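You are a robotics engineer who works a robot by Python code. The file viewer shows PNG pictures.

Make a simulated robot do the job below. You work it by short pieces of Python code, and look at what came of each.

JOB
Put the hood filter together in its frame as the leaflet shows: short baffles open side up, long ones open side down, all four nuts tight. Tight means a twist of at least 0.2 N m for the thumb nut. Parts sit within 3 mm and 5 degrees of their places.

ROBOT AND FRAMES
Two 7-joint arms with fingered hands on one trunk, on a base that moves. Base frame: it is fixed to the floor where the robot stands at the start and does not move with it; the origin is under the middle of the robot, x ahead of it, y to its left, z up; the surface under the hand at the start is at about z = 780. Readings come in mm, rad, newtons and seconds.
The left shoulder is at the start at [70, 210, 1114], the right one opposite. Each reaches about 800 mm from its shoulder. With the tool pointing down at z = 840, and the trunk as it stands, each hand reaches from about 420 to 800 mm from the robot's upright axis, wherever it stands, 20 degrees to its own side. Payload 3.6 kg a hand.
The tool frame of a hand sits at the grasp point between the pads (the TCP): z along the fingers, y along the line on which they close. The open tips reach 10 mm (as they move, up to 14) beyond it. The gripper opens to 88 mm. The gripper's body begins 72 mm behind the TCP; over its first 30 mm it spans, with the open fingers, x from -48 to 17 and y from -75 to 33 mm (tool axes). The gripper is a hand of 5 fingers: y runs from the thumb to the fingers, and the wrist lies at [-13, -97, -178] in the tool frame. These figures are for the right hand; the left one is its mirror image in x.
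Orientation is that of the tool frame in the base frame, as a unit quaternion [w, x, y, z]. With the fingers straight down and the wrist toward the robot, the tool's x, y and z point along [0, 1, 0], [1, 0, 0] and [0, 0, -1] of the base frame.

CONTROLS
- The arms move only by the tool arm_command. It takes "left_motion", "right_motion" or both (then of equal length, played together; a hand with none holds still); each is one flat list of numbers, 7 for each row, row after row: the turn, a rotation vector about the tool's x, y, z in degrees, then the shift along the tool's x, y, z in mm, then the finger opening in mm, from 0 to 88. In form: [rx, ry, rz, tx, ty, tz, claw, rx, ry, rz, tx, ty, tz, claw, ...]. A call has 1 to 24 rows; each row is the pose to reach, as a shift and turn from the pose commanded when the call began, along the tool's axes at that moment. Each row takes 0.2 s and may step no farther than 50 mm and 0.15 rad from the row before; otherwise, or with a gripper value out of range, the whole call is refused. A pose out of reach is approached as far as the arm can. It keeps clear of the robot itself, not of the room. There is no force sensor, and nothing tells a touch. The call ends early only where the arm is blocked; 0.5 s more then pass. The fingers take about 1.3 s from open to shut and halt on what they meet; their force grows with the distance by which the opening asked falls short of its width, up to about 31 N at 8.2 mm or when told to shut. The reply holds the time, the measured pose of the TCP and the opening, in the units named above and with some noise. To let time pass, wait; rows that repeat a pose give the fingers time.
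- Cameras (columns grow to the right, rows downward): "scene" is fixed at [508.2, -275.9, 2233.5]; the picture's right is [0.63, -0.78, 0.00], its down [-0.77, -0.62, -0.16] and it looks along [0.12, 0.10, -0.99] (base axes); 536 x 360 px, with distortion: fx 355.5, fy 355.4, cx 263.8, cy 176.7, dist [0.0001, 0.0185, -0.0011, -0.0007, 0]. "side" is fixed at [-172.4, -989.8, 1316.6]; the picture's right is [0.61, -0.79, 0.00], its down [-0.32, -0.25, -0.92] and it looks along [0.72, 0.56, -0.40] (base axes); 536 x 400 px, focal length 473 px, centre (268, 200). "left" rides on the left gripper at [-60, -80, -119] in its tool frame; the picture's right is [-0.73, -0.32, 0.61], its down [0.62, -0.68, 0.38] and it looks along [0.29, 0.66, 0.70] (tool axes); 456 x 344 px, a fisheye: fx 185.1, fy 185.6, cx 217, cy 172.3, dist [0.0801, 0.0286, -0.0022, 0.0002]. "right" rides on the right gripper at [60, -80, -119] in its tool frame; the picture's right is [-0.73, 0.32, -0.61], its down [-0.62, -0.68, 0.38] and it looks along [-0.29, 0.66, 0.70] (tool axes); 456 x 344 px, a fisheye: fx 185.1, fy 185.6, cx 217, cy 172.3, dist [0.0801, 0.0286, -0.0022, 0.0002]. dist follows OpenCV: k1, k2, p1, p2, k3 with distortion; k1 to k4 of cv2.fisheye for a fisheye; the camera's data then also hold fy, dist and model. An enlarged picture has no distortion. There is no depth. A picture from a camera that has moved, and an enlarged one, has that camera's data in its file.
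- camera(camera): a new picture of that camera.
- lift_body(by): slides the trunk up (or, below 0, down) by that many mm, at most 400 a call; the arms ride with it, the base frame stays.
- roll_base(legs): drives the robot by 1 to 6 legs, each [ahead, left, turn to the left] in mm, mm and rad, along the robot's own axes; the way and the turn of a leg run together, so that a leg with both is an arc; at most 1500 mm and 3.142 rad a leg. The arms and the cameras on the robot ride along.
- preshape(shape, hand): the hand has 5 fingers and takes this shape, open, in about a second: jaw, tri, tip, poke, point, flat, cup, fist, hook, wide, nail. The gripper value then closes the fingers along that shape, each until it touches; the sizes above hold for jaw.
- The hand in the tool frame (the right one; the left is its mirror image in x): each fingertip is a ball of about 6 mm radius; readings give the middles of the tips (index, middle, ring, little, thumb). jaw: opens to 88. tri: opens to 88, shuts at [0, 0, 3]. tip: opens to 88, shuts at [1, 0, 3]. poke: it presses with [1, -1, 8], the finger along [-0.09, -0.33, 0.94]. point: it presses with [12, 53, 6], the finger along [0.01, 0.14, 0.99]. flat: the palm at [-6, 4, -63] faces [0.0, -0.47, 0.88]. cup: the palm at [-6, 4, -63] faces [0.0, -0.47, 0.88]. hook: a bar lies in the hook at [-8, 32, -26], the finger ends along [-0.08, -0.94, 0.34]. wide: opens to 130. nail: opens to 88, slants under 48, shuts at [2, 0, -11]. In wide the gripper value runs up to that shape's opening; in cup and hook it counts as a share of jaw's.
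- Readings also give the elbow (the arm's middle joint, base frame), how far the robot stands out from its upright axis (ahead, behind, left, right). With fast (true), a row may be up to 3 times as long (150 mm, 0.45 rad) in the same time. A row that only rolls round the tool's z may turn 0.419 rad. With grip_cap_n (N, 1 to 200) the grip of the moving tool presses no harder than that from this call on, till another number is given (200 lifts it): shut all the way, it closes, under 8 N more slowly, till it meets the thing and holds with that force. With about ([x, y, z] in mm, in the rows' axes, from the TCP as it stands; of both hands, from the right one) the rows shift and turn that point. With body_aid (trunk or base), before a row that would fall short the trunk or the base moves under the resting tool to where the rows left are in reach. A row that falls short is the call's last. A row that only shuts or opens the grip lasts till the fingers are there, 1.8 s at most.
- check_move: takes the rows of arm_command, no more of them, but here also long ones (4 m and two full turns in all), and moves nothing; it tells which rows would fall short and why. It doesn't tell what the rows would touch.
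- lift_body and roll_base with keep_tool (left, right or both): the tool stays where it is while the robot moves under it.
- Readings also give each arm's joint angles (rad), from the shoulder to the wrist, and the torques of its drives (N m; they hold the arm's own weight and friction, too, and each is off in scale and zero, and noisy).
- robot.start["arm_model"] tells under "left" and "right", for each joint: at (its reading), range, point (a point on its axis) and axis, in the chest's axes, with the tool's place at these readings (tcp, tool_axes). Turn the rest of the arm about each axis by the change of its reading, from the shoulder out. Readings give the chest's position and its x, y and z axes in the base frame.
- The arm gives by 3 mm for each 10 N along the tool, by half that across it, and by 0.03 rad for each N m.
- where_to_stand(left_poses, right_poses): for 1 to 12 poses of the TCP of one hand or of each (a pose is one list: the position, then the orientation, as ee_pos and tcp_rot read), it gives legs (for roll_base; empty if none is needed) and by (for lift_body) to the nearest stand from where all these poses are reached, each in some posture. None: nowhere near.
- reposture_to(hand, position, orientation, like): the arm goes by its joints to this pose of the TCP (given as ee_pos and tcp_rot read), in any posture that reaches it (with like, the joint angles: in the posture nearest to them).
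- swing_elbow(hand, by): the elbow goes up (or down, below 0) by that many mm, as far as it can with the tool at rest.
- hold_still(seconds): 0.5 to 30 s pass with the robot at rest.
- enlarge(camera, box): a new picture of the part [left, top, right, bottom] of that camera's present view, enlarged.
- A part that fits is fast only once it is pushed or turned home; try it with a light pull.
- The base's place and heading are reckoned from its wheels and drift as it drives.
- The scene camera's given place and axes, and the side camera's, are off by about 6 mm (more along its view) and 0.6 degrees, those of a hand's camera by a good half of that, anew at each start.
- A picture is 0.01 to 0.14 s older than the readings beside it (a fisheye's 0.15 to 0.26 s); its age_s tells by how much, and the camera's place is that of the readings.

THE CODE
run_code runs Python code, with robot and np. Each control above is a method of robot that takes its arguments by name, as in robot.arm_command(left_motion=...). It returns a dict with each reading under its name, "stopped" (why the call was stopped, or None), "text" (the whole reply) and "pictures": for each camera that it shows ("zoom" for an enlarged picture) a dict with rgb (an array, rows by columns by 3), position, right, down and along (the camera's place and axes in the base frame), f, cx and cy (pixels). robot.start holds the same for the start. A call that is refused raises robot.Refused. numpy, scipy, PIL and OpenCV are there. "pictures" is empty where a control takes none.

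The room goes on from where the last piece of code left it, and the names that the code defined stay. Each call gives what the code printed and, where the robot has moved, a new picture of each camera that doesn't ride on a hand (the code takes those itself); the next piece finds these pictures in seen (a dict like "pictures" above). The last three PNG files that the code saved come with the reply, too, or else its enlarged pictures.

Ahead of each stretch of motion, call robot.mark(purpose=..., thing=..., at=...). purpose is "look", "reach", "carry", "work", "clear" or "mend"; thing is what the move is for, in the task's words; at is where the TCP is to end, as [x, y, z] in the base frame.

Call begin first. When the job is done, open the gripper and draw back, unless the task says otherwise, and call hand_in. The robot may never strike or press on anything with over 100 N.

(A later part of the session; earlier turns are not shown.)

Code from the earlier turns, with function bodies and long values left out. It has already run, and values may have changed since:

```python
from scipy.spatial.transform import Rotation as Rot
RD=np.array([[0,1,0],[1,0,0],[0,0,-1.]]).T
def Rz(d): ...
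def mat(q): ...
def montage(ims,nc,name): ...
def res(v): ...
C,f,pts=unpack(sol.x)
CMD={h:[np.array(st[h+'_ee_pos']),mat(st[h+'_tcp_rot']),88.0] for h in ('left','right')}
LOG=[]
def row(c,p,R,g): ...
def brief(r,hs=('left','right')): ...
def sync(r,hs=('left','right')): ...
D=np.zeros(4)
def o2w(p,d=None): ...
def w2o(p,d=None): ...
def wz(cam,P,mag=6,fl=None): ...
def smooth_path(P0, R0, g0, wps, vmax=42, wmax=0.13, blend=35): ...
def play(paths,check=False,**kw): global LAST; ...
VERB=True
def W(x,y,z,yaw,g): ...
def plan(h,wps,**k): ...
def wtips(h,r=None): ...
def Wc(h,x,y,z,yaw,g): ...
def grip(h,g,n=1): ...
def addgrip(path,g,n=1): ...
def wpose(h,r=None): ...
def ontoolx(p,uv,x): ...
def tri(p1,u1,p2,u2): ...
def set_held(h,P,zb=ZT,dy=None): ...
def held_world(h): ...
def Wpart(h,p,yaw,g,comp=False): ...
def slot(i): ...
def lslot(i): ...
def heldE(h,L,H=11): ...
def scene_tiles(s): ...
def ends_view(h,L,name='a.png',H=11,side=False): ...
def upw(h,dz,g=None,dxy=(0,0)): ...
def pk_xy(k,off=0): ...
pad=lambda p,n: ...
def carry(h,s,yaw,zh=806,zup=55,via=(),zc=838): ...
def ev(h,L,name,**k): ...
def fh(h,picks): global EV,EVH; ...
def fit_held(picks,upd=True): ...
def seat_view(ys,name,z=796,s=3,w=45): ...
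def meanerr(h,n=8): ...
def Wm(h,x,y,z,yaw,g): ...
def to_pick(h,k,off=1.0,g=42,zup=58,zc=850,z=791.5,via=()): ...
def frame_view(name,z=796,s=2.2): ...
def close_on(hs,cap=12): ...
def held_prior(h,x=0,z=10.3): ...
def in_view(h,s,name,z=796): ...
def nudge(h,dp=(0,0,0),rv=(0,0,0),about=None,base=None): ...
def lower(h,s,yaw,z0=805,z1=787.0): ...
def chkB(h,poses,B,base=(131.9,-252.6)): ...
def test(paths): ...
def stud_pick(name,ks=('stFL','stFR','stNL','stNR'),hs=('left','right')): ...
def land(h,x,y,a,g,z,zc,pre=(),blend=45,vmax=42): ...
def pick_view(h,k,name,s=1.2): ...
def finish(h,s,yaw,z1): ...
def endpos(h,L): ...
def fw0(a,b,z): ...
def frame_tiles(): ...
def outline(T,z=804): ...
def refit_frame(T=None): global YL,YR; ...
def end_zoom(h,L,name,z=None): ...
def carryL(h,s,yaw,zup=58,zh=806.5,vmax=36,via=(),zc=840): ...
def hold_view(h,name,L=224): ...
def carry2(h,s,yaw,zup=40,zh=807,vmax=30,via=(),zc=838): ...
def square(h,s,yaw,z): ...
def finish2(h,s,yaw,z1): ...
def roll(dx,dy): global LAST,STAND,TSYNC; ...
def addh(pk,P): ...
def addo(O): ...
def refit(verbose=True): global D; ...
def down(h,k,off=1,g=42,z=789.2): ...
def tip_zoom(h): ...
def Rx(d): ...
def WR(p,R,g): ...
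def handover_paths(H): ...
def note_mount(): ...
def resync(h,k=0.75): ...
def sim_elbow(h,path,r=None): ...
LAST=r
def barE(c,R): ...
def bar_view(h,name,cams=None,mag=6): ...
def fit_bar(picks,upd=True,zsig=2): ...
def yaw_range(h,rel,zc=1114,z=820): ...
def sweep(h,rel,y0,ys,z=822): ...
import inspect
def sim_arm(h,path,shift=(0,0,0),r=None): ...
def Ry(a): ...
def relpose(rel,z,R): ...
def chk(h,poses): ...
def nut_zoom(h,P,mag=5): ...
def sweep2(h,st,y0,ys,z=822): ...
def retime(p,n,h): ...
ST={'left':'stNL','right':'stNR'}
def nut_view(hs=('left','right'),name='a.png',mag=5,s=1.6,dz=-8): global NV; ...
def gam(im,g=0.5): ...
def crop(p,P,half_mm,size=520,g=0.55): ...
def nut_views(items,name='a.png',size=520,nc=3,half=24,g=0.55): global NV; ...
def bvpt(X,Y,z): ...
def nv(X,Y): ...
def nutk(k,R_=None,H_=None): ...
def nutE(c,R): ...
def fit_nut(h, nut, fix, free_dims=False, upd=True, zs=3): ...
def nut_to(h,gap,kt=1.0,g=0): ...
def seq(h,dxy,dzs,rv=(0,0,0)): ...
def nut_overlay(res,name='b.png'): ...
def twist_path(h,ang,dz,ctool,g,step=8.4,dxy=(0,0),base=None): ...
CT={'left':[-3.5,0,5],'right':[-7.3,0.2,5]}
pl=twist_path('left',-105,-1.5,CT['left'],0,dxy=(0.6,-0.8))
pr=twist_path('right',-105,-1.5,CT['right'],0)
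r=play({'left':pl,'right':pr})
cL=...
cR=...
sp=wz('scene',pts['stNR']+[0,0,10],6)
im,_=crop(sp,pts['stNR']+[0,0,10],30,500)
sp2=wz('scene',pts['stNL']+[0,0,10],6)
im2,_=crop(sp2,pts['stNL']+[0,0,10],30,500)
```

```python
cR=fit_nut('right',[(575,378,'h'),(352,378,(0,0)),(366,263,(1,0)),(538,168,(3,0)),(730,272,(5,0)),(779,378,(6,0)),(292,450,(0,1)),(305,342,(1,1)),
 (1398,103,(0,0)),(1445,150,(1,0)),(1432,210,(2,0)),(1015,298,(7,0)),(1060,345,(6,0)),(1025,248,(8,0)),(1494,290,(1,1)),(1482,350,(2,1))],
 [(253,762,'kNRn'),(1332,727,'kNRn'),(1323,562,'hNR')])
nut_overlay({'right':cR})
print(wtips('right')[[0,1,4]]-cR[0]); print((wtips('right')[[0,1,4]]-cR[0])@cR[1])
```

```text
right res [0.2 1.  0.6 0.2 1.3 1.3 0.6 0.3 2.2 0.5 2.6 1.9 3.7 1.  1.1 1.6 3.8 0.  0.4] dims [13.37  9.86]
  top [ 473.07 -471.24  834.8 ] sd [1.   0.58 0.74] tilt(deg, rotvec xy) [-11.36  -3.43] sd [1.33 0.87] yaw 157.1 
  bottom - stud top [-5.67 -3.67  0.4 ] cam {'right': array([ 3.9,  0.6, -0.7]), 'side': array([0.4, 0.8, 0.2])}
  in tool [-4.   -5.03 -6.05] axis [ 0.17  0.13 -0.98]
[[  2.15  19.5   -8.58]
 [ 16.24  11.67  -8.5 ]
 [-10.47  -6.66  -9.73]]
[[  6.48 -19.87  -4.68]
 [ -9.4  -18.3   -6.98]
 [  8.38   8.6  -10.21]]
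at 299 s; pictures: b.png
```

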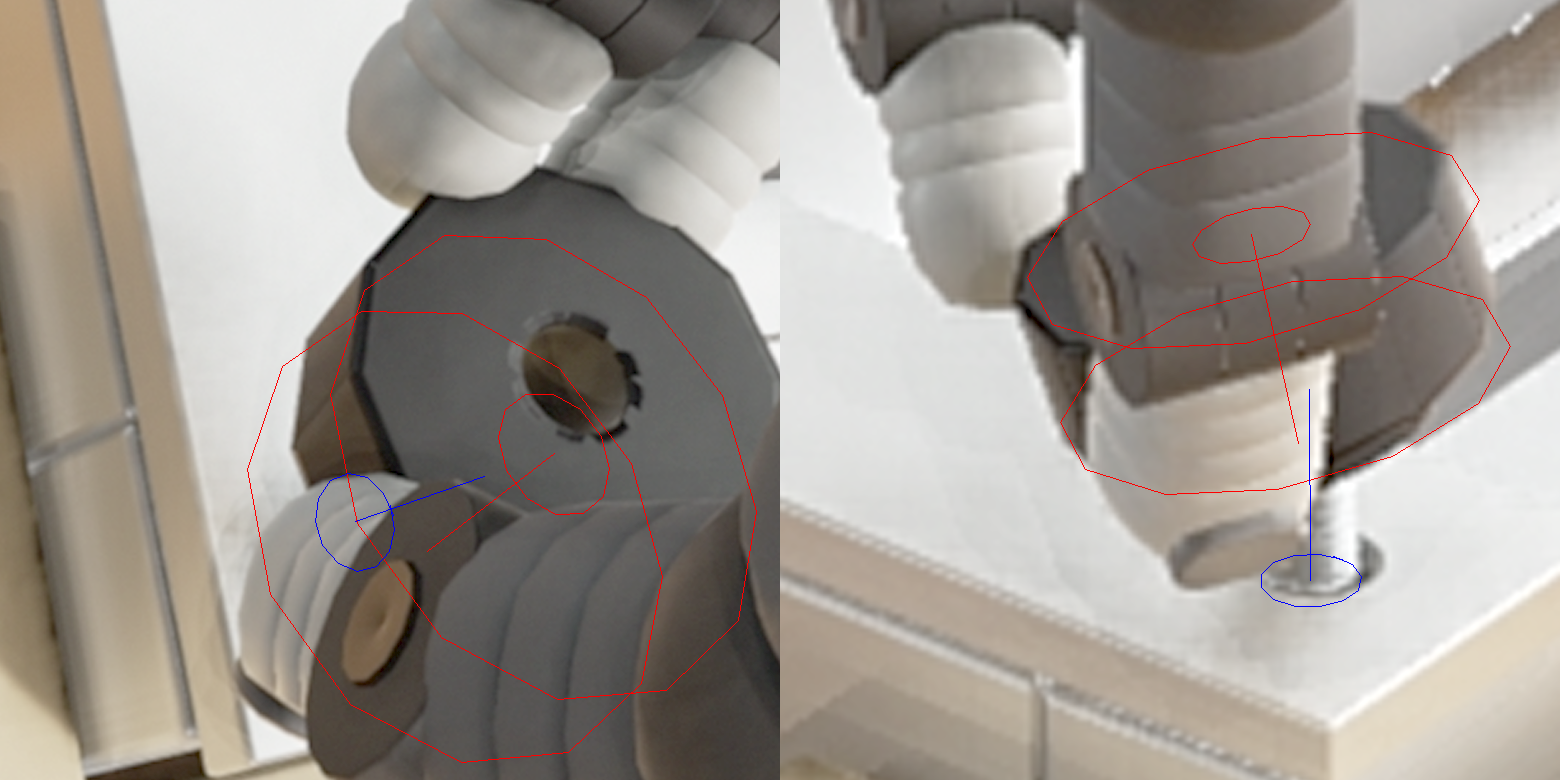

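```python
src=inspect.getsource(fit_nut)
src=src.replace("s=least_squares(rs,v,args=(offs,),loss='soft_l1',x_scale='jac'); v=s.x",
"""import itertools
    oth=[k for k in offs if k!=h]; best=None
    for dd in itertools.product((-1,0,1),repeat=len(oth)):
        o2=dict(offs)
        for k,d_ in zip(oth,dd): o2[k]+=d_
        s=least_squares(rs,v,args=(o2,),x_scale='jac'); s=least_squares(rs,s.x,args=(o2,),loss='soft_l1',x_scale='jac')
        if best is None or s.cost<best[0].cost: best=(s,o2)
    s,offs=best; v=s.x""")
FITSRC=src; exec(src,globals())
cR=fit_nut('right',[(575,378,'h'),(352,378,(0,0)),(366,263,(1,0)),(538,168,(3,0)),(730,272,(5,0)),(779,378,(6,0)),(292,450,(0,1)),(305,342,(1,1)),
 (1398,103,(0,0)),(1445,150,(1,0)),(1432,210,(2,0)),(1015,298,(7,0)),(1060,345,(6,0)),(1025,248,(8,0)),(1494,290,(1,1)),(1482,350,(2,1))],
 [(253,762,'kNRn'),(1332,727,'kNRn'),(1323,562,'hNR')])
nut_overlay({'right':cR})
print((wtips('right')[[0,1,4]]-cR[0])@cR[1])
```

```text
right res [0.2 0.2 0.  0.3 0.3 0.3 0.1 0.1 0.3 0.1 0.3 0.4 0.1 0.4 0.3 0.1 0.1 0.1 0.3] dims [13.37  9.97]
  top [ 476.74 -466.96  831.51] sd [0.32 0.22 0.3 ] tilt(deg, rotvec xy) [-12.84 -10.35] sd [0.69 0.63] yaw 168.7 
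  bottom - stud top [-0.37  0.28 -2.62] cam {'right': array([-1.4,  0.2,  0.3]), 'side': array([ 0.3,  0.8, -0.1])}
  in tool [-3.98  0.54 -2.64] axis [ 0.27  0.07 -0.96]
[[  5.21 -15.25  -1.44]
 [ -9.68 -10.7   -5.6 ]
 [ 13.13  12.32  -6.08]]
at 299 s; pictures: b.png
```

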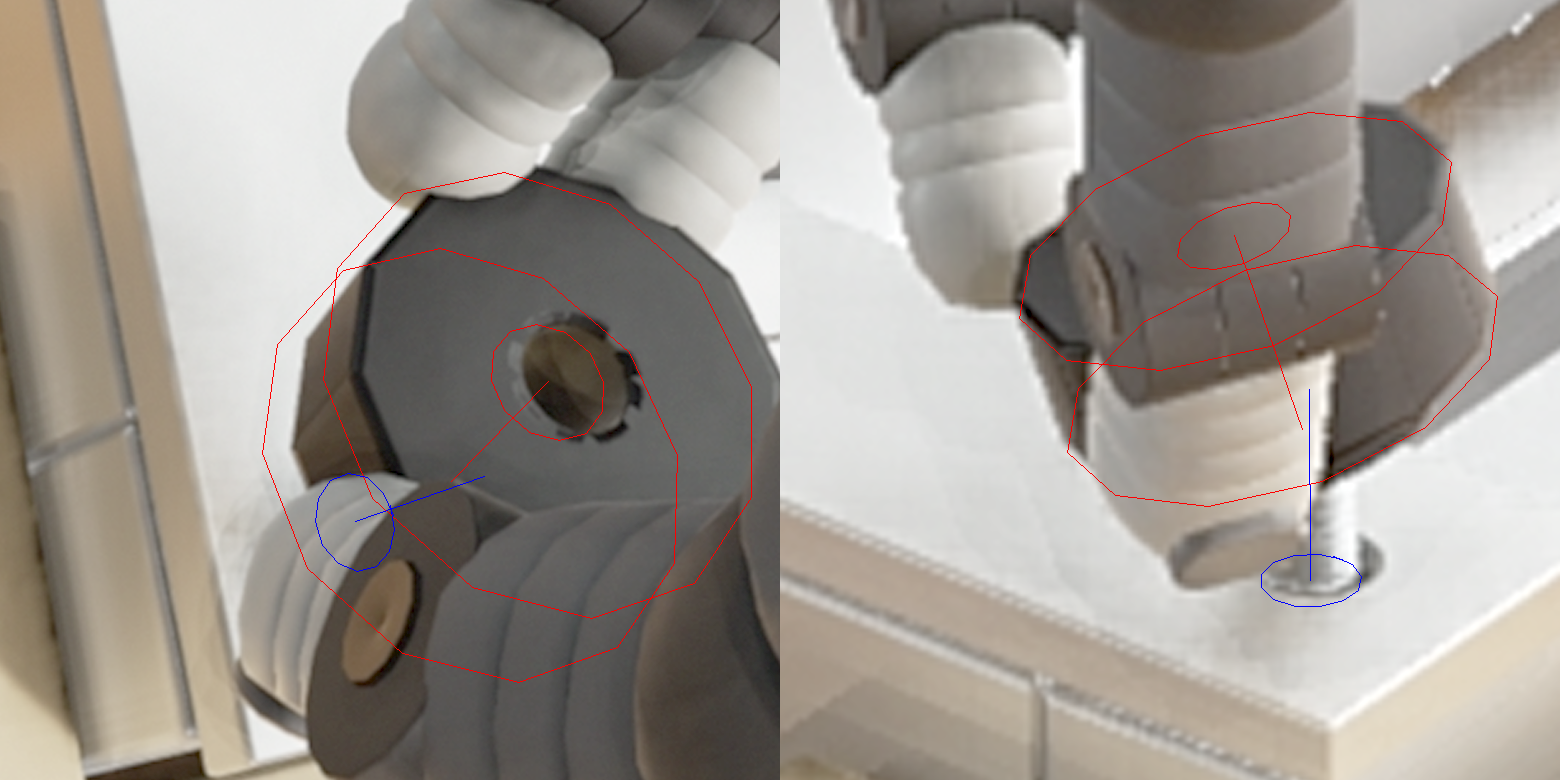

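```python
b,R=held_world('right'); rv=Rot.align_vectors([[0,0,1]],[R[:,2]])[0].as_rotvec(degrees=True); print(rv)
ab=b+[0,0,1.5]-(wpose('right')[0]-o2w(CMD['right'][0]))
pr=plan('right',[nudge('right',(0.3,-0.2,0),rv*0.95,about=ab)],wmax=0.05)
pl=twist_path('left',-105,-2.5,CT['left'],0)
print(len(pl),len(pr),test({'left':pl,'right':pr}))
robot.mark(purpose='work',thing='thumb nuts on the near studs (set the right one upright)',at=[479,-114,826])
r=play({'left':pl,'right':pr}); brief(r)
print(r['left_fingertips'],r['right_fingertips'],r['left_joint torques'],r['right_joint torques'])
nut_views([('left','left'),('right','right'),('side','left'),('side','right')],size=700,nc=2,half=24)
```

```text
[12.84 10.35  0.  ]
14 8 ['every row is in reach']
left t=302.8 rows=14 world [ 480.94 -119.9   825.24] err [ 0.25 -3.84 -0.45] rot [-0.19 -0.49  0.15] w 17.9
right t=302.8 rows=14 world [ 474.5  -466.36  829.94] err [-0.51 -1.13 -0.22] rot [ 0.1  -0.16 -0.29] w 17.9
t 302.8 stopped None base [82.1, -290.9, 0.028] chest [88.9, -292.4, 1111.1]
  left [483.7, -114.8, 824.8] ypr [-154.36   -1.9     2.14] w 17.9 q [1.689, 0.733, -2.089, 1.696, 2.299, -1.33, -2.044] elb [389.0, 117.1, 1126.3]
  right [480.5, -461.3, 829.5] ypr [49.6  -4.15 14.75] w 17.9 q [1.674, 1.302, -2.122, 2.197, 1.627, -0.464, -0.049] elb [277.9, -783.1, 1105.7]
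[[-7.2, 16.3, 2.9], [6.4, 13.1, 3.3], [20.8, -4.1, -54.8], [30.4, -4.8, -58.9], [-0.6, -17.4, 2.2]] [[6.9, 11.9, 3.7], [-8.7, 14.2, 2.9], [-21.1, -4.2, -53.9], [-31.3, -4.6, -59.6], [-0.3, -17.1, 3.4]] [11.69, -1.31, 5.37, -0.47, 0.2, -0.13, -0.08] [7.36, -1.43, 5.33, 1.86, 0.28, 0.54, 0.06]
at 303 s; pictures: scene, side, a.png
```

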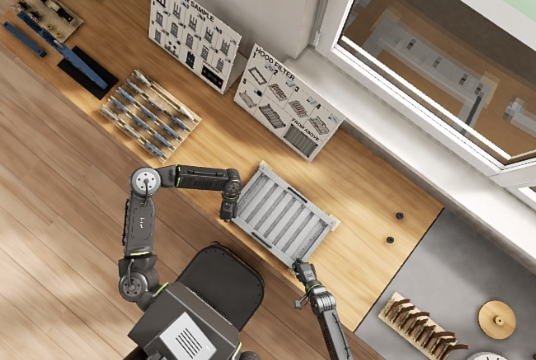

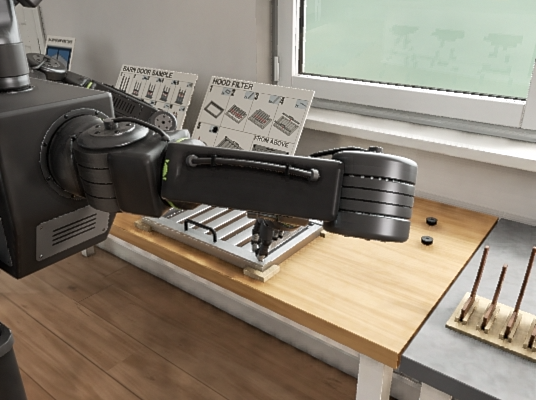

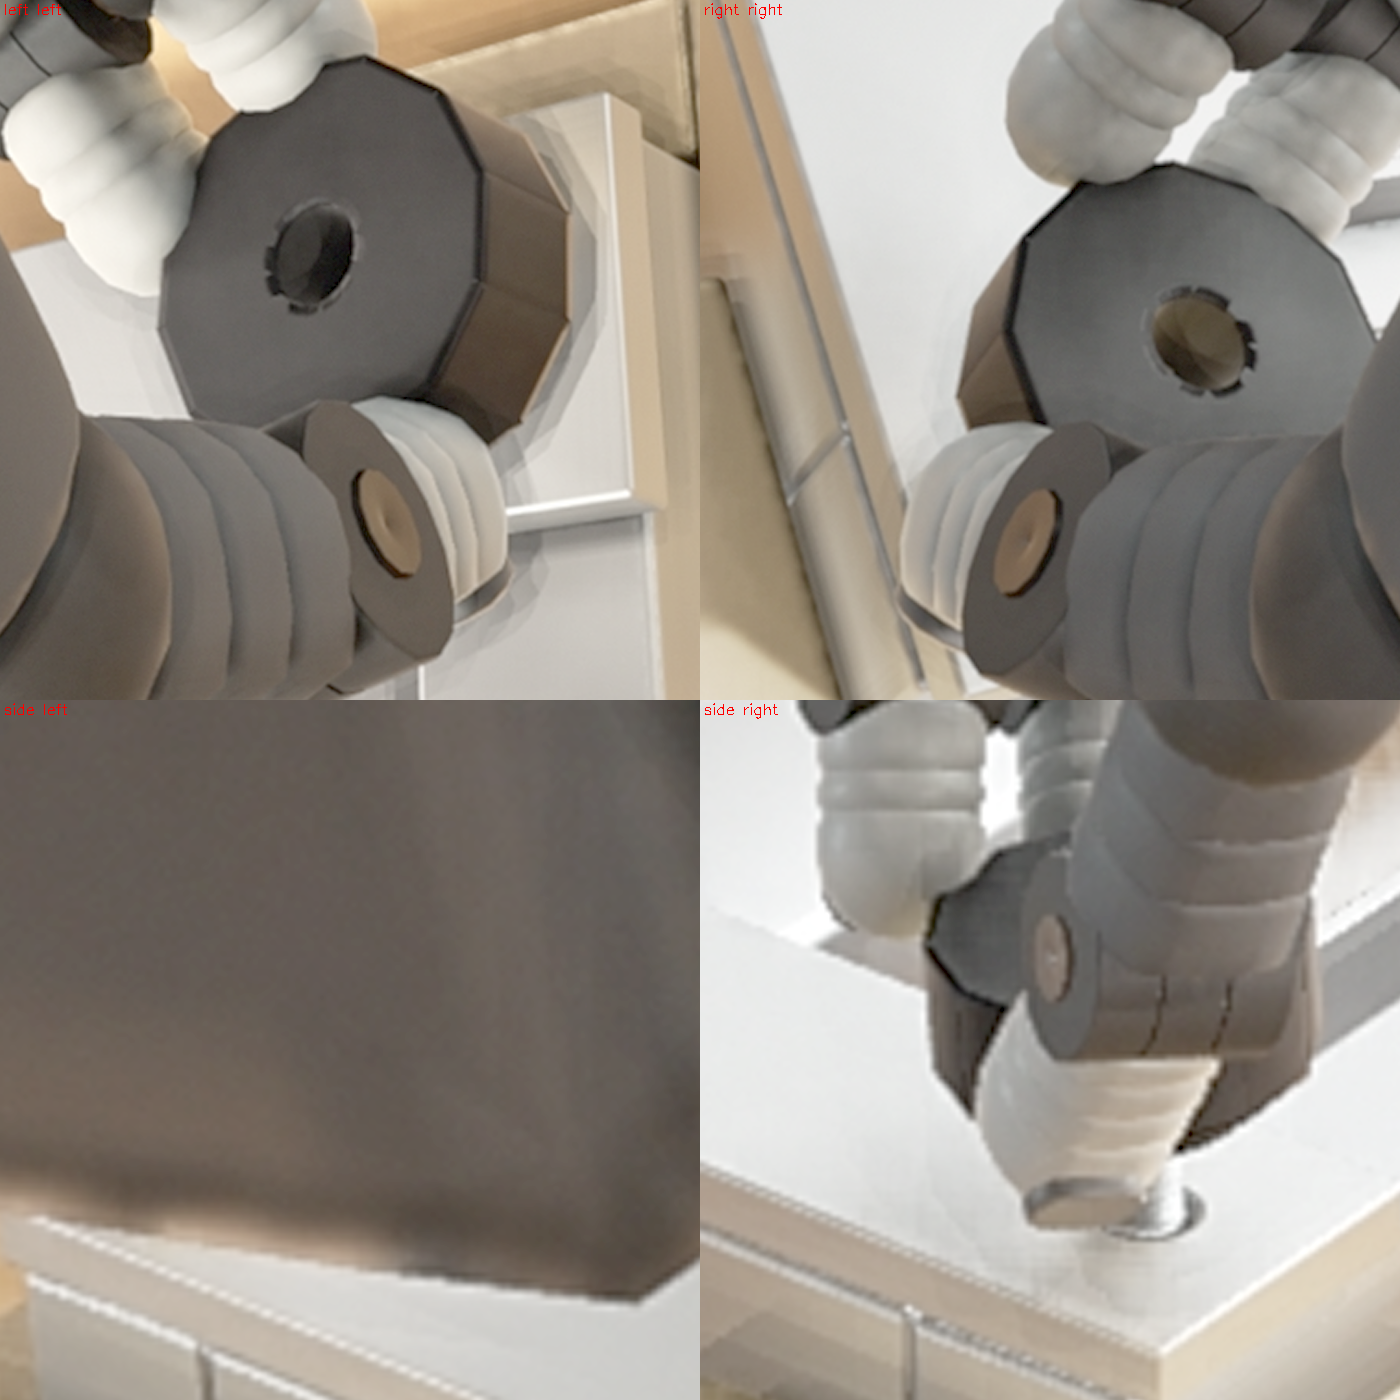

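```python
cL=fit_nut('left',[(315,256,'h'),(366,55,(0,0)),(443,93,(1,0)),(483,172,(2,0)),(482,283,(3,0)),(437,385,(4,0)),(158,329,(8,0)),(210,143,(10,0)),(525,137,(1,1)),(569,210,(2,1)),(570,320,(3,1)),(522,422,(4,1))],[(608,94,'kNLn'),(630,494,'kNLf')])
cR=fit_nut('right',[(1201,340,'h'),(1004,333,(0,0)),(1022,237,(1,0)),(1170,161,(3,0)),(1340,260,(5,0)),(957,397,(0,1)),(975,305,(1,1)),
 (927,950,(7,0)),(968,997,(6,0)),(935,897,(8,0)),(935,1072,(7,1)),(1310,1075,(3,1))],
 [(1160,1350,'kNRn'),(1155,1212,'hNR')])
nut_overlay({'left':cL,'right':cR})
```

```text
left res [0.2 0.1 0.2 0.2 0.2 0.2 0.3 0.2 0.2 0.3 0.1 0.  0.1 0.1] dims [13.38  9.84]
  top [ 479.37 -113.75  827.35] sd [0.49 0.76 1.2 ] tilt(deg, rotvec xy) [-0.58 -0.  ] sd [0.74 0.67] yaw 162.1 
  bottom - stud top [ 0.85  0.37 -7.35] cam {'left': array([ 1.5,  0.9, -2. ])}
  in tool [-6.15 -1.11 -2.38] axis [ 0.03  0.03 -1.  ]
right res [0.1 0.1 0.2 0.  0.2 0.1 0.1 0.  0.2 0.3 0.3 4.6 0.2 0.2] dims [13.39  9.73]
  top [ 478.27 -469.96  831.73] sd [1.04 0.86 0.79] tilt(deg, rotvec xy) [-2.73 -2.75] sd [0.71 0.76] yaw 166.6 
  bottom - stud top [-0.62 -0.35 -2.94] cam {'right': array([-1.8, -0.2, -0.1]), 'side': array([0.3, 0.9, 0.1])}
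  in tool [-4.58 -0.12 -3.07] axis [ 0.32  0.08 -0.94]
at 303 s; pictures: b.png
```

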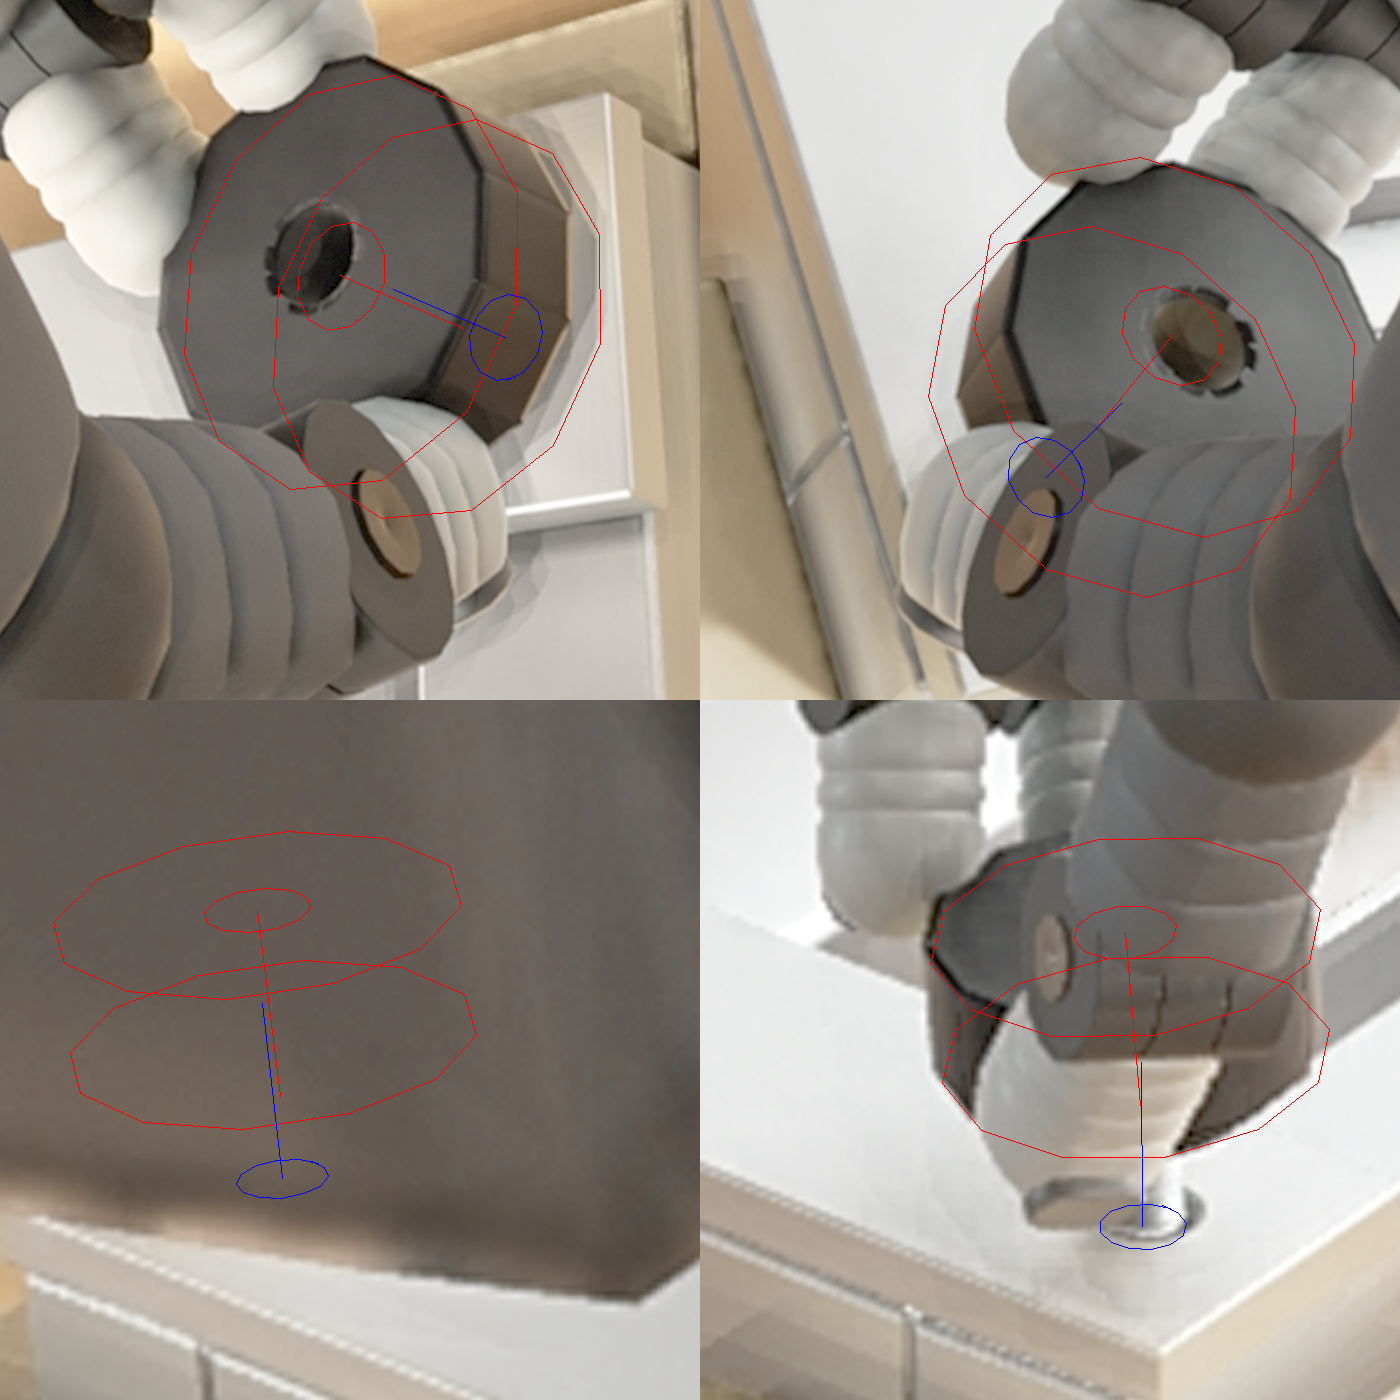

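```python
EA={'left':np.array([0.2,-3.2,0.3]),'right':np.array([0.1,-2.3,0.2])}
def onaxis(h,z,yaw,g,st=None):
    P=pts[st or ST[h]]; p,R,g=W(P[0],P[1],z,yaw,g); er=ER[h]
    return (p-EA[h],Rot.from_rotvec(-np.radians(er)).as_matrix()@R,g)
ER={'left':np.array([-0.15,-0.4,0]),'right':np.array([0.15,0.0,0])}
def roll_rows(w,ang,step,g=None):
    p,R,g0=w; N=1
    while True:
        v=np.minimum(1,np.minimum((np.arange(N)+1)/1.8,(N-np.arange(N))/1.8))
        if v.sum()*step>=abs(ang): break
        N+=1
    return [(p.copy(),R@Rz(-ang*t),g0 if g is None else g) for t in np.cumsum(v)/v.sum()]
def cyaw(h): return Rot.from_matrix(CMD[h][1]@RD.T).as_euler('ZYX',degrees=True)[0]+D[3]
# left: open, centre, wind back
y0=cyaw('left'); w1=onaxis('left',825,y0+5,40)
pl=[(CMD['left'][0],CMD['left'][1],30),(CMD['left'][0],CMD['left'][1],40)]+smooth_path(CMD['left'][0],CMD['left'][1],40,[w1],vmax=8)
pl+=roll_rows(w1,55-(y0+5),16)
# right: finish levelling, then turn and descend
b,R=held_world('right'); rv=Rot.align_vectors([[0,0,1]],[R[:,2]])[0].as_rotvec(degrees=True)
ab=b+[0,0,2]-(wpose('right')[0]-o2w(CMD['right'][0])); w=nudge('right',(0.5,0.3,0),rv,about=ab)
ct=w[1].T@(w2o(ab)+[0.5,0.3,0]-w[0]); print(ct)
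pr=[w]+twist_path('right',-70,-4.5,ct,0,step=6,base=w)
print(len(pl),len(pr),test({'left':pl,'right':pr}))
```

```text
[-8.44 -1.03  7.93]
18 14 ['left hand would fall short: row 16, 17, 18 (row 16: joint 6, 7 at its end (1 is at the shoulder); short by 2.0 mm and 1.484 rad; another posture of the arm reaches the la', 'right hand would fall short: row 13, 14, 15, 16, 17, 18 (row 13: joint 4 at its end (1 is at the shoulder); short by 2.0 mm and 0.052 rad; the last pose is in reach with ']
at 303 s; pictures: scene, side
```

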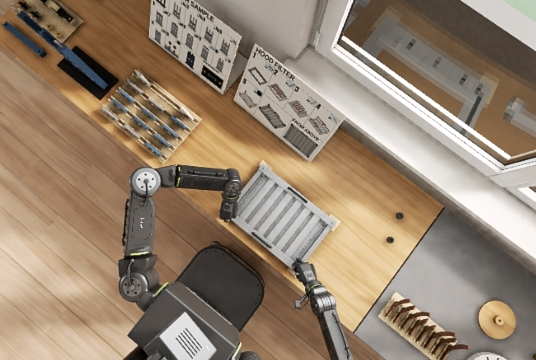

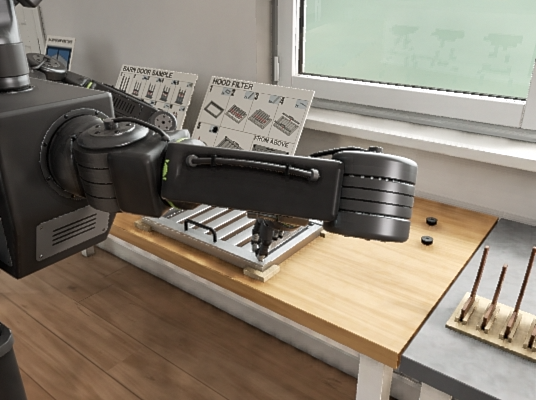

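```python
def rows_of(h,ws):
    out=[]; prev=np.zeros(3)
    for w in ws:
        r_=row(CMD[h],*w); rv=np.array(r_[:3]); n=np.linalg.norm(rv)
        if n>1e-6:
            c=[rv*(1+360*k/n) for k in(-1,0,1)]; rv=min(c,key=lambda x:np.linalg.norm(x-prev))
        prev=rv; out+=[float(x) for x in list(rv)+r_[3:]]
    return out
def play(paths,check=False,**kw):
    global LAST
    n=max(len(v) for v in paths.values()); paths={h:v+[v[-1]]*(n-len(v)) for h,v in paths.items()}
    nch=int(np.ceil(n/24)); sz=int(np.ceil(n/nch))
    for i in range(0,n,sz):
        a={h+'_motion':rows_of(h,v[i:i+sz]) for h,v in paths.items()}
        t=robot.check_move(**a)['text']
        if 'fall short' in t: print('NOT RUN:',t[:400]); raise RuntimeError('short')
        if check=='only': print('ok'); return
        r=robot.arm_command(**a,**kw); LAST=r
        for h,v in paths.items(): w=v[min(i+sz,n)-1]; CMD[h]=[w[0].copy(),w[1].copy(),w[2]]
        if r['stopped']: print('STOPPED',r['stopped'],r['text'][:600]); sync(r,paths.keys()); raise RuntimeError('stopped')
    for h in paths:
        e=np.array(r[h+'_ee_pos'])-CMD[h][0]; er=np.degrees(Rot.from_matrix(mat(r[h+'_tcp_rot'])@CMD[h][1].T).as_rotvec())
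        LOG.append((h,r['t'],e,er))
        if VERB: print(f"{h} t={r['t']} rows={n} world",o2w(r[h+'_ee_pos']),'err',e,'rot',er,'w',r[h+'_gripper_width'])
    return r
def test(paths):
    n=max(len(v) for v in paths.values()); paths={h:v+[v[-1]]*(n-len(v)) for h,v in paths.items()}
    idx=np.unique(np.round(np.linspace(0,n-1,min(n,24))).astype(int))
    a={h+'_motion':rows_of(h,[v[i] for i in idx]) for h,v in paths.items()}
    t=robot.check_move(**a)['text']; return [l[:200] for l in t.split('\n') if 'fingertips' not in l]
pr=[w]+twist_path('right',-40,-4.5,ct,0,step=4,base=w)
print(len(pl),len(pr),test({'left':pl,'right':pr}))
r=play({'left':pl,'right':pr}); brief(r)
print(r['left_fingertips'],r['right_fingertips'],r['left_joint torques'],r['right_joint torques'])
nut_views([('left','left'),('right','right'),('side','left'),('side','right')],size=700,nc=2,half=24)
```

```text
18 12 ['every row is in reach']
left t=307.0 rows=18 world [ 477.69 -114.67  825.24] err [-0.62 -3.61  0.54] rot [-0.26 -0.37  0.02] w 39.0
right t=307.0 rows=18 world [ 479.61 -464.9   825.54] err [ 0.27 -1.14 -0.51] rot [ 0.4   0.29 -0.2 ] w 18.5
t 307.0 stopped None base [82.1, -290.9, 0.028] chest [87.7, -292.4, 1109.4]
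  left [480.4, -109.6, 824.8] ypr [55.56  0.11 -0.03] w 39.0 q [2.021, 0.358, -2.466, 2.286, 1.187, -1.367, 2.859] elb [421.6, 22.0, 1217.0]
  right [485.6, -459.8, 825.1] ypr [ 9.36 -4.05 19.13] w 18.5 q [1.389, 1.351, -1.929, 2.431, 0.428, -0.721, 1.527] elb [257.2, -790.6, 1083.6]
[[-8.5, 25.9, 4.6], [6.9, 26.9, 2.8], [20.4, -6.3, -46.8], [30.4, -6.8, -51.9], [-0.5, -25.5, 2.9]] [[6.9, 11.9, 3.7], [-8.6, 15.5, 3.0], [-20.2, -4.0, -55.7], [-31.3, -4.6, -59.6], [0.0, -17.0, 2.8]] [11.74, -1.29, 3.5, -0.24, -0.18, -0.48, -0.04] [6.08, 0.53, 4.97, 2.91, -0.33, 0.88, 0.1]
at 307 s; pictures: scene, side, a.png
```

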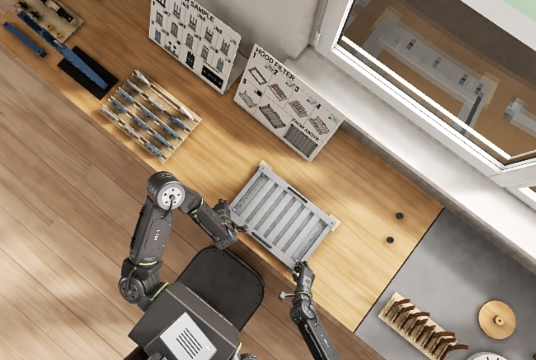

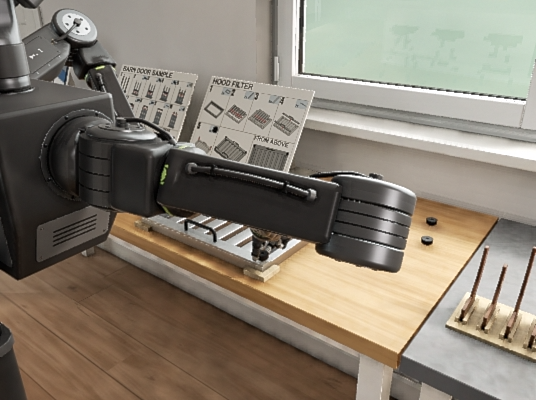

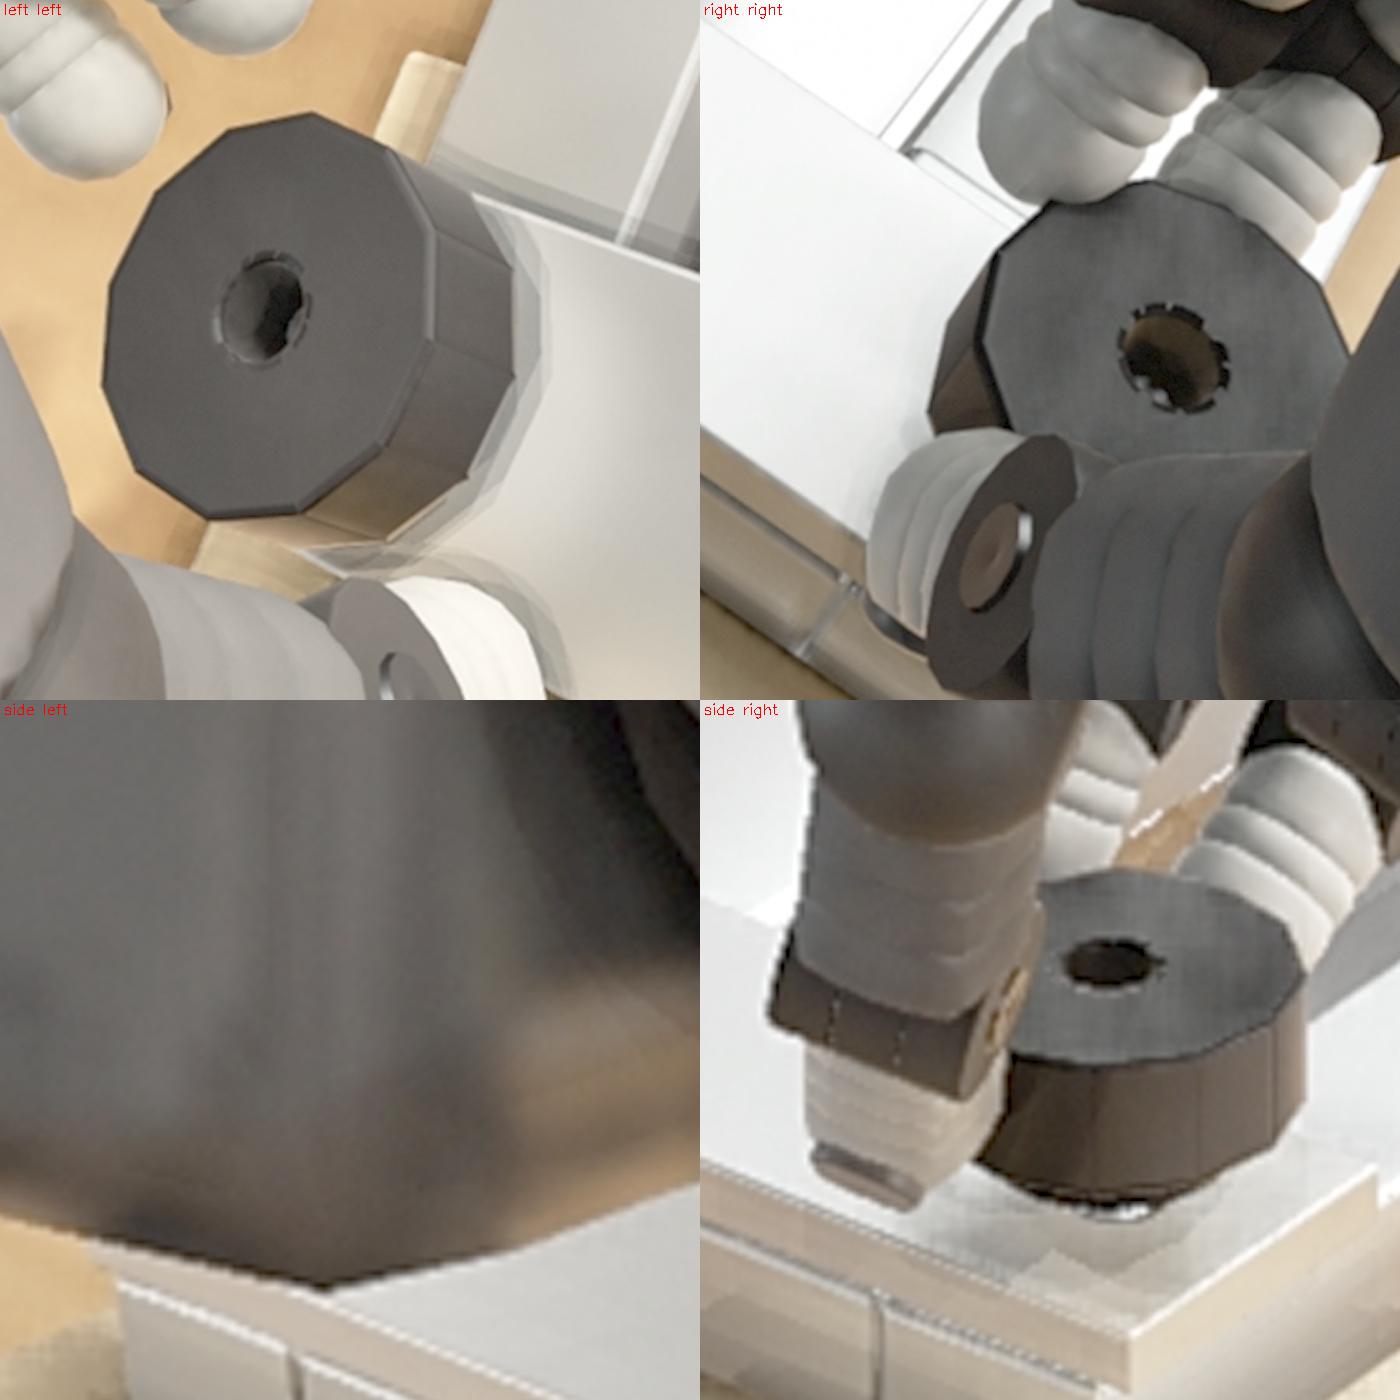

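```python
src=FITSRC
src=src.replace("def fit_nut(h,nut,fix,free_dims=False,upd=True,zs=3):","def fit_nut(h,nut,fix,free_dims=False,upd=True,zs=3,lines=(),ax=None):")
src=src.replace("return out+[rayerr(cc(p,v),uv,P) for p,uv,P in fx]","""out+=[rayerr(cc(p,v),uv,P) for p,uv,P in fx]
        for X,Y,a_,b_ in lines:
            p,uv,_=nv(X,Y); q=cc(p,v); A,B=pts[a_],pts[b_]; P=onz(q,uv,A[2]); t_=(B-A)/np.linalg.norm(B-A); out.append(np.array([np.cross(P-A,t_)[2]*.8]))
        if ax: out.append(np.r_[(c-pts[ST[h]])[:2]*.15/ax,v[3:5]*.15/.02])
        return out""")
FITSRC2=src; exec(src,globals())
cL=fit_nut('left',[(264,311,'h'),(312,111,(0,0)),(392,148,(1,0)),(435,234,(2,0)),(435,343,(3,0)),(388,447,(4,0)),(302,513,(5,0)),(206,518,(6,0)),(135,471,(7,0)),(101,385,(8,0)),(109,281,(9,0)),(156,189,(10,0)),(230,129,(11,0)),(513,268,(2,1)),(515,375,(3,1)),(469,478,(4,1)),(385,541,(5,1))],[],
  lines=[(480,194,'kNLf','kNRf'),(698,272,'kNLf','kNRf'),(305,553,'kNLn','kNRn')],ax=0.3)
cR=fit_nut('right',[(1175,359,'h'),(976,345,(0,0)),(995,251,(1,0)),(1153,180,(3,0)),(1322,285,(5,0)),(927,410,(0,1)),(946,322,(1,1)),
 (1110,965,'h'),(1306,968,(2,0)),(1273,1022,(3,0)),(1198,1059,(4,0)),(1090,1062,(5,0)),(1306,1100,(2,1)),(1274,1146,(3,1)),(1199,1180,(4,1))],
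 [(1131,1337,'kNRn'),(1375,1170,'kNRf')])
```

```text
left res [0.3 0.1 0.1 0.2 0.1 0.1 0.1 0.2 0.1 0.1 0.1 0.1 0.1 0.2 0.1 0.1 0.1 0.1 0.1 0.1 0.2] dims [13.38  9.8 ]
  top [ 478.81 -114.28  827.48] sd [0.16 0.3  1.17] tilt(deg, rotvec xy) [ 0.78 -0.22] sd [0.52 0.51] yaw 11.5 
  bottom - stud top [ 0.35  0.17 -7.22] cam {'left': array([ 0.6, -0.4,  1.1])}
  in tool [-0.7   0.96 -2.24] axis [-0.01 -0.02 -1.  ]
right res [0.1 0.2 0.  0.1 0.  0.2 0.1 0.2 0.4 0.1 0.2 0.4 0.3 0.  0.2 0.3 0.3] dims [13.38  9.84]
  top [ 478.   -471.66  828.14] sd [0.98 0.78 0.75] tilt(deg, rotvec xy) [-0.23  0.54] sd [0.63 0.64] yaw 123.7 
  bottom - stud top [-1.68 -1.45 -6.56] cam {'right': array([0.1, 0. , 0.3]), 'side': array([ 0.2,  0.4, -0. ])}
  in tool [-5.16 -2.44 -4.73] axis [ 0.33  0.08 -0.94]
at 307 s; pictures: none, as the robot has not moved
```

```python
robot.mark(purpose='work',thing='thumb nuts on the near studs',at=[479,-114,825])
r=play({'left':grip('left',0),'right':grip('right',40)},grip_cap_n=10)
pl=roll_rows(tuple(CMD['left']),-210,14)
w1=onaxis('right',825.5,25,40)
pr=smooth_path(*CMD['right'],[w1],vmax=10,wmax=0.13)+roll_rows(w1,130,14)
print(len(pl),len(pr))
r=play({'left':pl,'right':pr}); brief(r)
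print(r['left_fingertips'],r['right_fingertips'],r['left_joint torques'],r['right_joint torques'])
nut_views([('left','left'),('right','right'),('side','left'),('side','right')],size=700,nc=2,half=24)
```

```text
left t=308.9 rows=1 world [ 477.89 -114.47  825.14] err [-0.42 -3.41  0.44] rot [-0.23 -0.26  0.02] w 19.0
right t=308.9 rows=1 world [ 479.52 -464.6   825.54] err [ 0.17 -0.84 -0.51] rot [ 0.4   0.29 -0.2 ] w 39.5
16 16
left t=312.8 rows=16 world [ 479.69 -114.69  826.14] err [ 1.38 -3.61  1.44] rot [ 0.08 -0.68  0.29] w 17.7
right t=312.8 rows=16 world [ 479.36 -470.4   826.04] err [-0.09 -2.44  0.74] rot [ 0.18  0.16 -0.29] w 39.6
t 312.8 stopped None base [82.1, -290.9, 0.028] chest [88.6, -291.5, 1108.6]
  left [482.4, -109.6, 825.7] ypr [-154.17    0.35   -0.09] w 17.7 q [1.703, 0.738, -2.089, 1.728, 2.253, -1.33, -1.988] elb [387.4, 114.5, 1125.7]
  right [485.4, -465.3, 825.6] ypr [155.25  -0.16   0.03] w 39.6 q [1.696, 0.796, -2.073, 1.752, 2.238, -1.342, -1.967] elb [399.5, -692.2, 1124.6]
[[-8.6, 14.1, 4.0], [7.9, 14.8, 3.0], [20.3, -3.4, -55.5], [30.9, -5.1, -58.4], [-0.4, -15.8, 1.5]] [[7.5, 26.5, 3.8], [-6.8, 26.3, 4.2], [-21.4, -5.7, -45.8], [-29.7, -7.4, -51.3], [0.2, -27.3, 2.2]] [13.62, 0.09, 4.56, -1.63, -0.44, -0.77, 0.07] [12.26, -1.19, 5.28, 0.3, 0.39, -0.11, -0.01]
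at 313 s; pictures: scene, side, a.png
```

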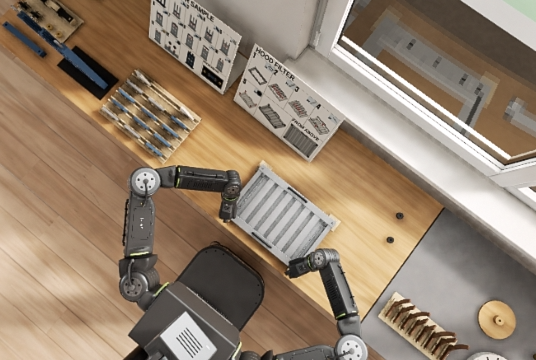

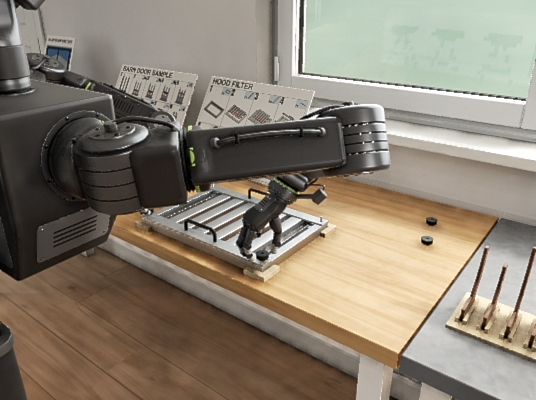

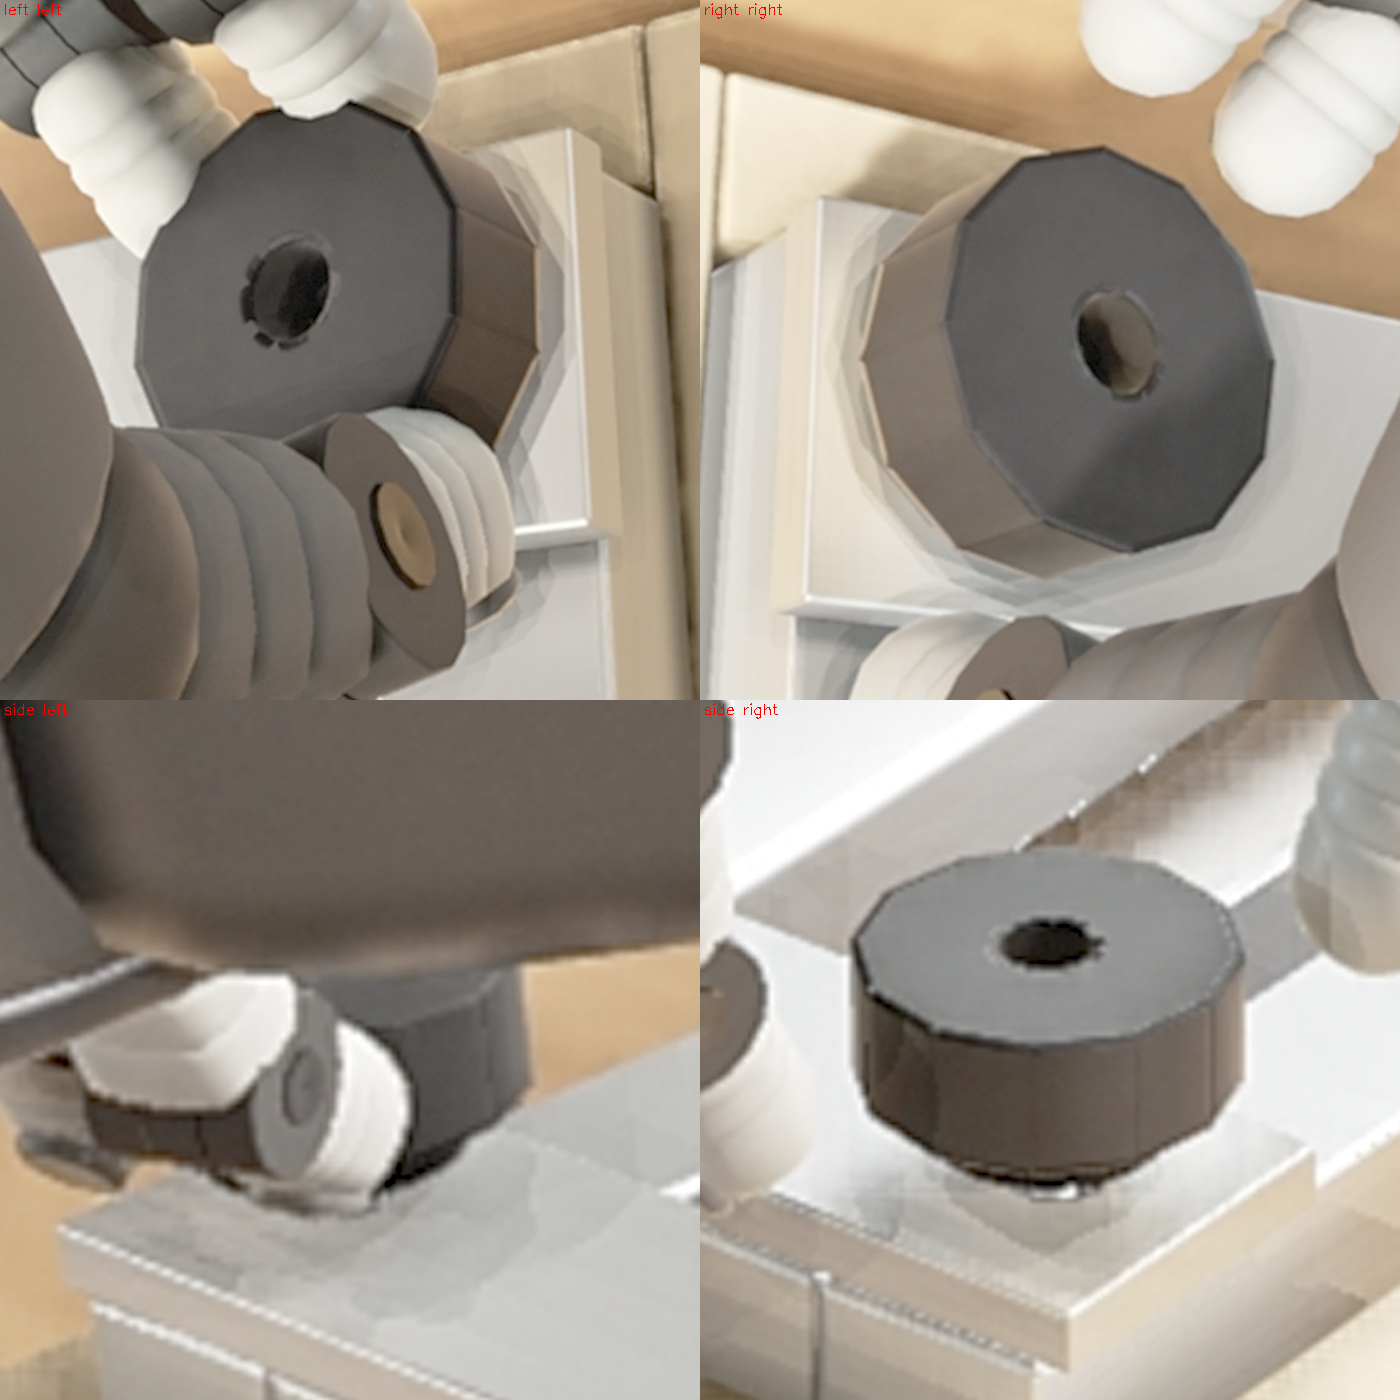

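```python
cL=fit_nut('left',[(289,290,'h'),(418,127,(1,0)),(457,208,(2,0)),(457,317,(3,0)),(135,363,(8,0)),(140,265,(9,0)),(203,158,(10,0)),(500,178,(1,1)),(540,246,(2,1)),(540,351,(3,1))][:6]+[(540,246,(2,1)),(540,351,(3,1))],[(570,128,'kNLn'),(588,524,'kNLf')],ax=0.2)
cR=fit_nut('right',[(1118,343,'h'),(944,322,(0,0)),(961,223,(1,0)),(1019,159,(2,0)),(1102,146,(3,0)),(1183,184,(4,0)),(1247,264,(5,0)),(1275,364,(6,0)),(1267,461,(7,0)),(1216,530,(8,0)),(1132,552,(9,0)),(1040,517,(10,0)),(861,359,(0,1)),(879,263,(1,1)),(887,465,(11,1)),(957,547,(10,1)),
 (1048,944,'h'),(1245,952,(2,0)),(1213,1003,(3,0)),(1139,1040,(4,0)),(1035,1049,(5,0)),(938,1033,(6,0)),(870,990,(7,0)),(851,940,(8,0)),(1245,1075,(2,1)),(1213,1122,(3,1)),(1140,1160,(4,1)),(870,1113,(7,1))],
 [(822,199,'kNRn'),(806,598,'kNRf'),(1068,1314,'kNRn'),(1312,1148,'kNRf')],ax=0.3)
```

```text
left res [0.1 0.2 0.1 0.1 0.1 0.2 0.2 0.1 0.1 0.3 0.2] dims [13.39  9.83]
  top [ 478.73 -114.27  825.84] sd [0.19 0.19 0.41] tilt(deg, rotvec xy) [0.01 0.04] sd [0.67 0.7 ] yaw 162.8 
  bottom - stud top [ 0.2  -0.   -8.86] cam {'left': array([ 0.4,  1.3, -0.3])}
  in tool [-0.79  0.69  0.3 ] axis [-0.   -0.01 -1.  ]
right res [0.1 0.2 0.1 0.2 0.1 0.1 0.2 0.2 0.3 0.2 0.1 0.2 0.1 0.3 0.1 0.1 0.1 0.1 0.  0.2 0.  0.1 0.1 0.1 0.1 0.2 0.2 0.1 0.2 0.2 0.4 0.3 0.1] dims [13.39  9.82]
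  top [ 479.73 -470.37  826.75] sd [0.12 0.16 0.19] tilt(deg, rotvec xy) [ 0.46 -0.22] sd [0.31 0.37] yaw -85.5 
  bottom - stud top [ 0.24  0.   -7.95] cam {'right': array([ 0.1, -0.6,  0.3]), 'side': array([0.2, 0.5, 0. ])}
  in tool [-0.19 -0.32 -0.71] axis [ 0.01  0.   -1.  ]
at 313 s; pictures: none, as the robot has not moved
```

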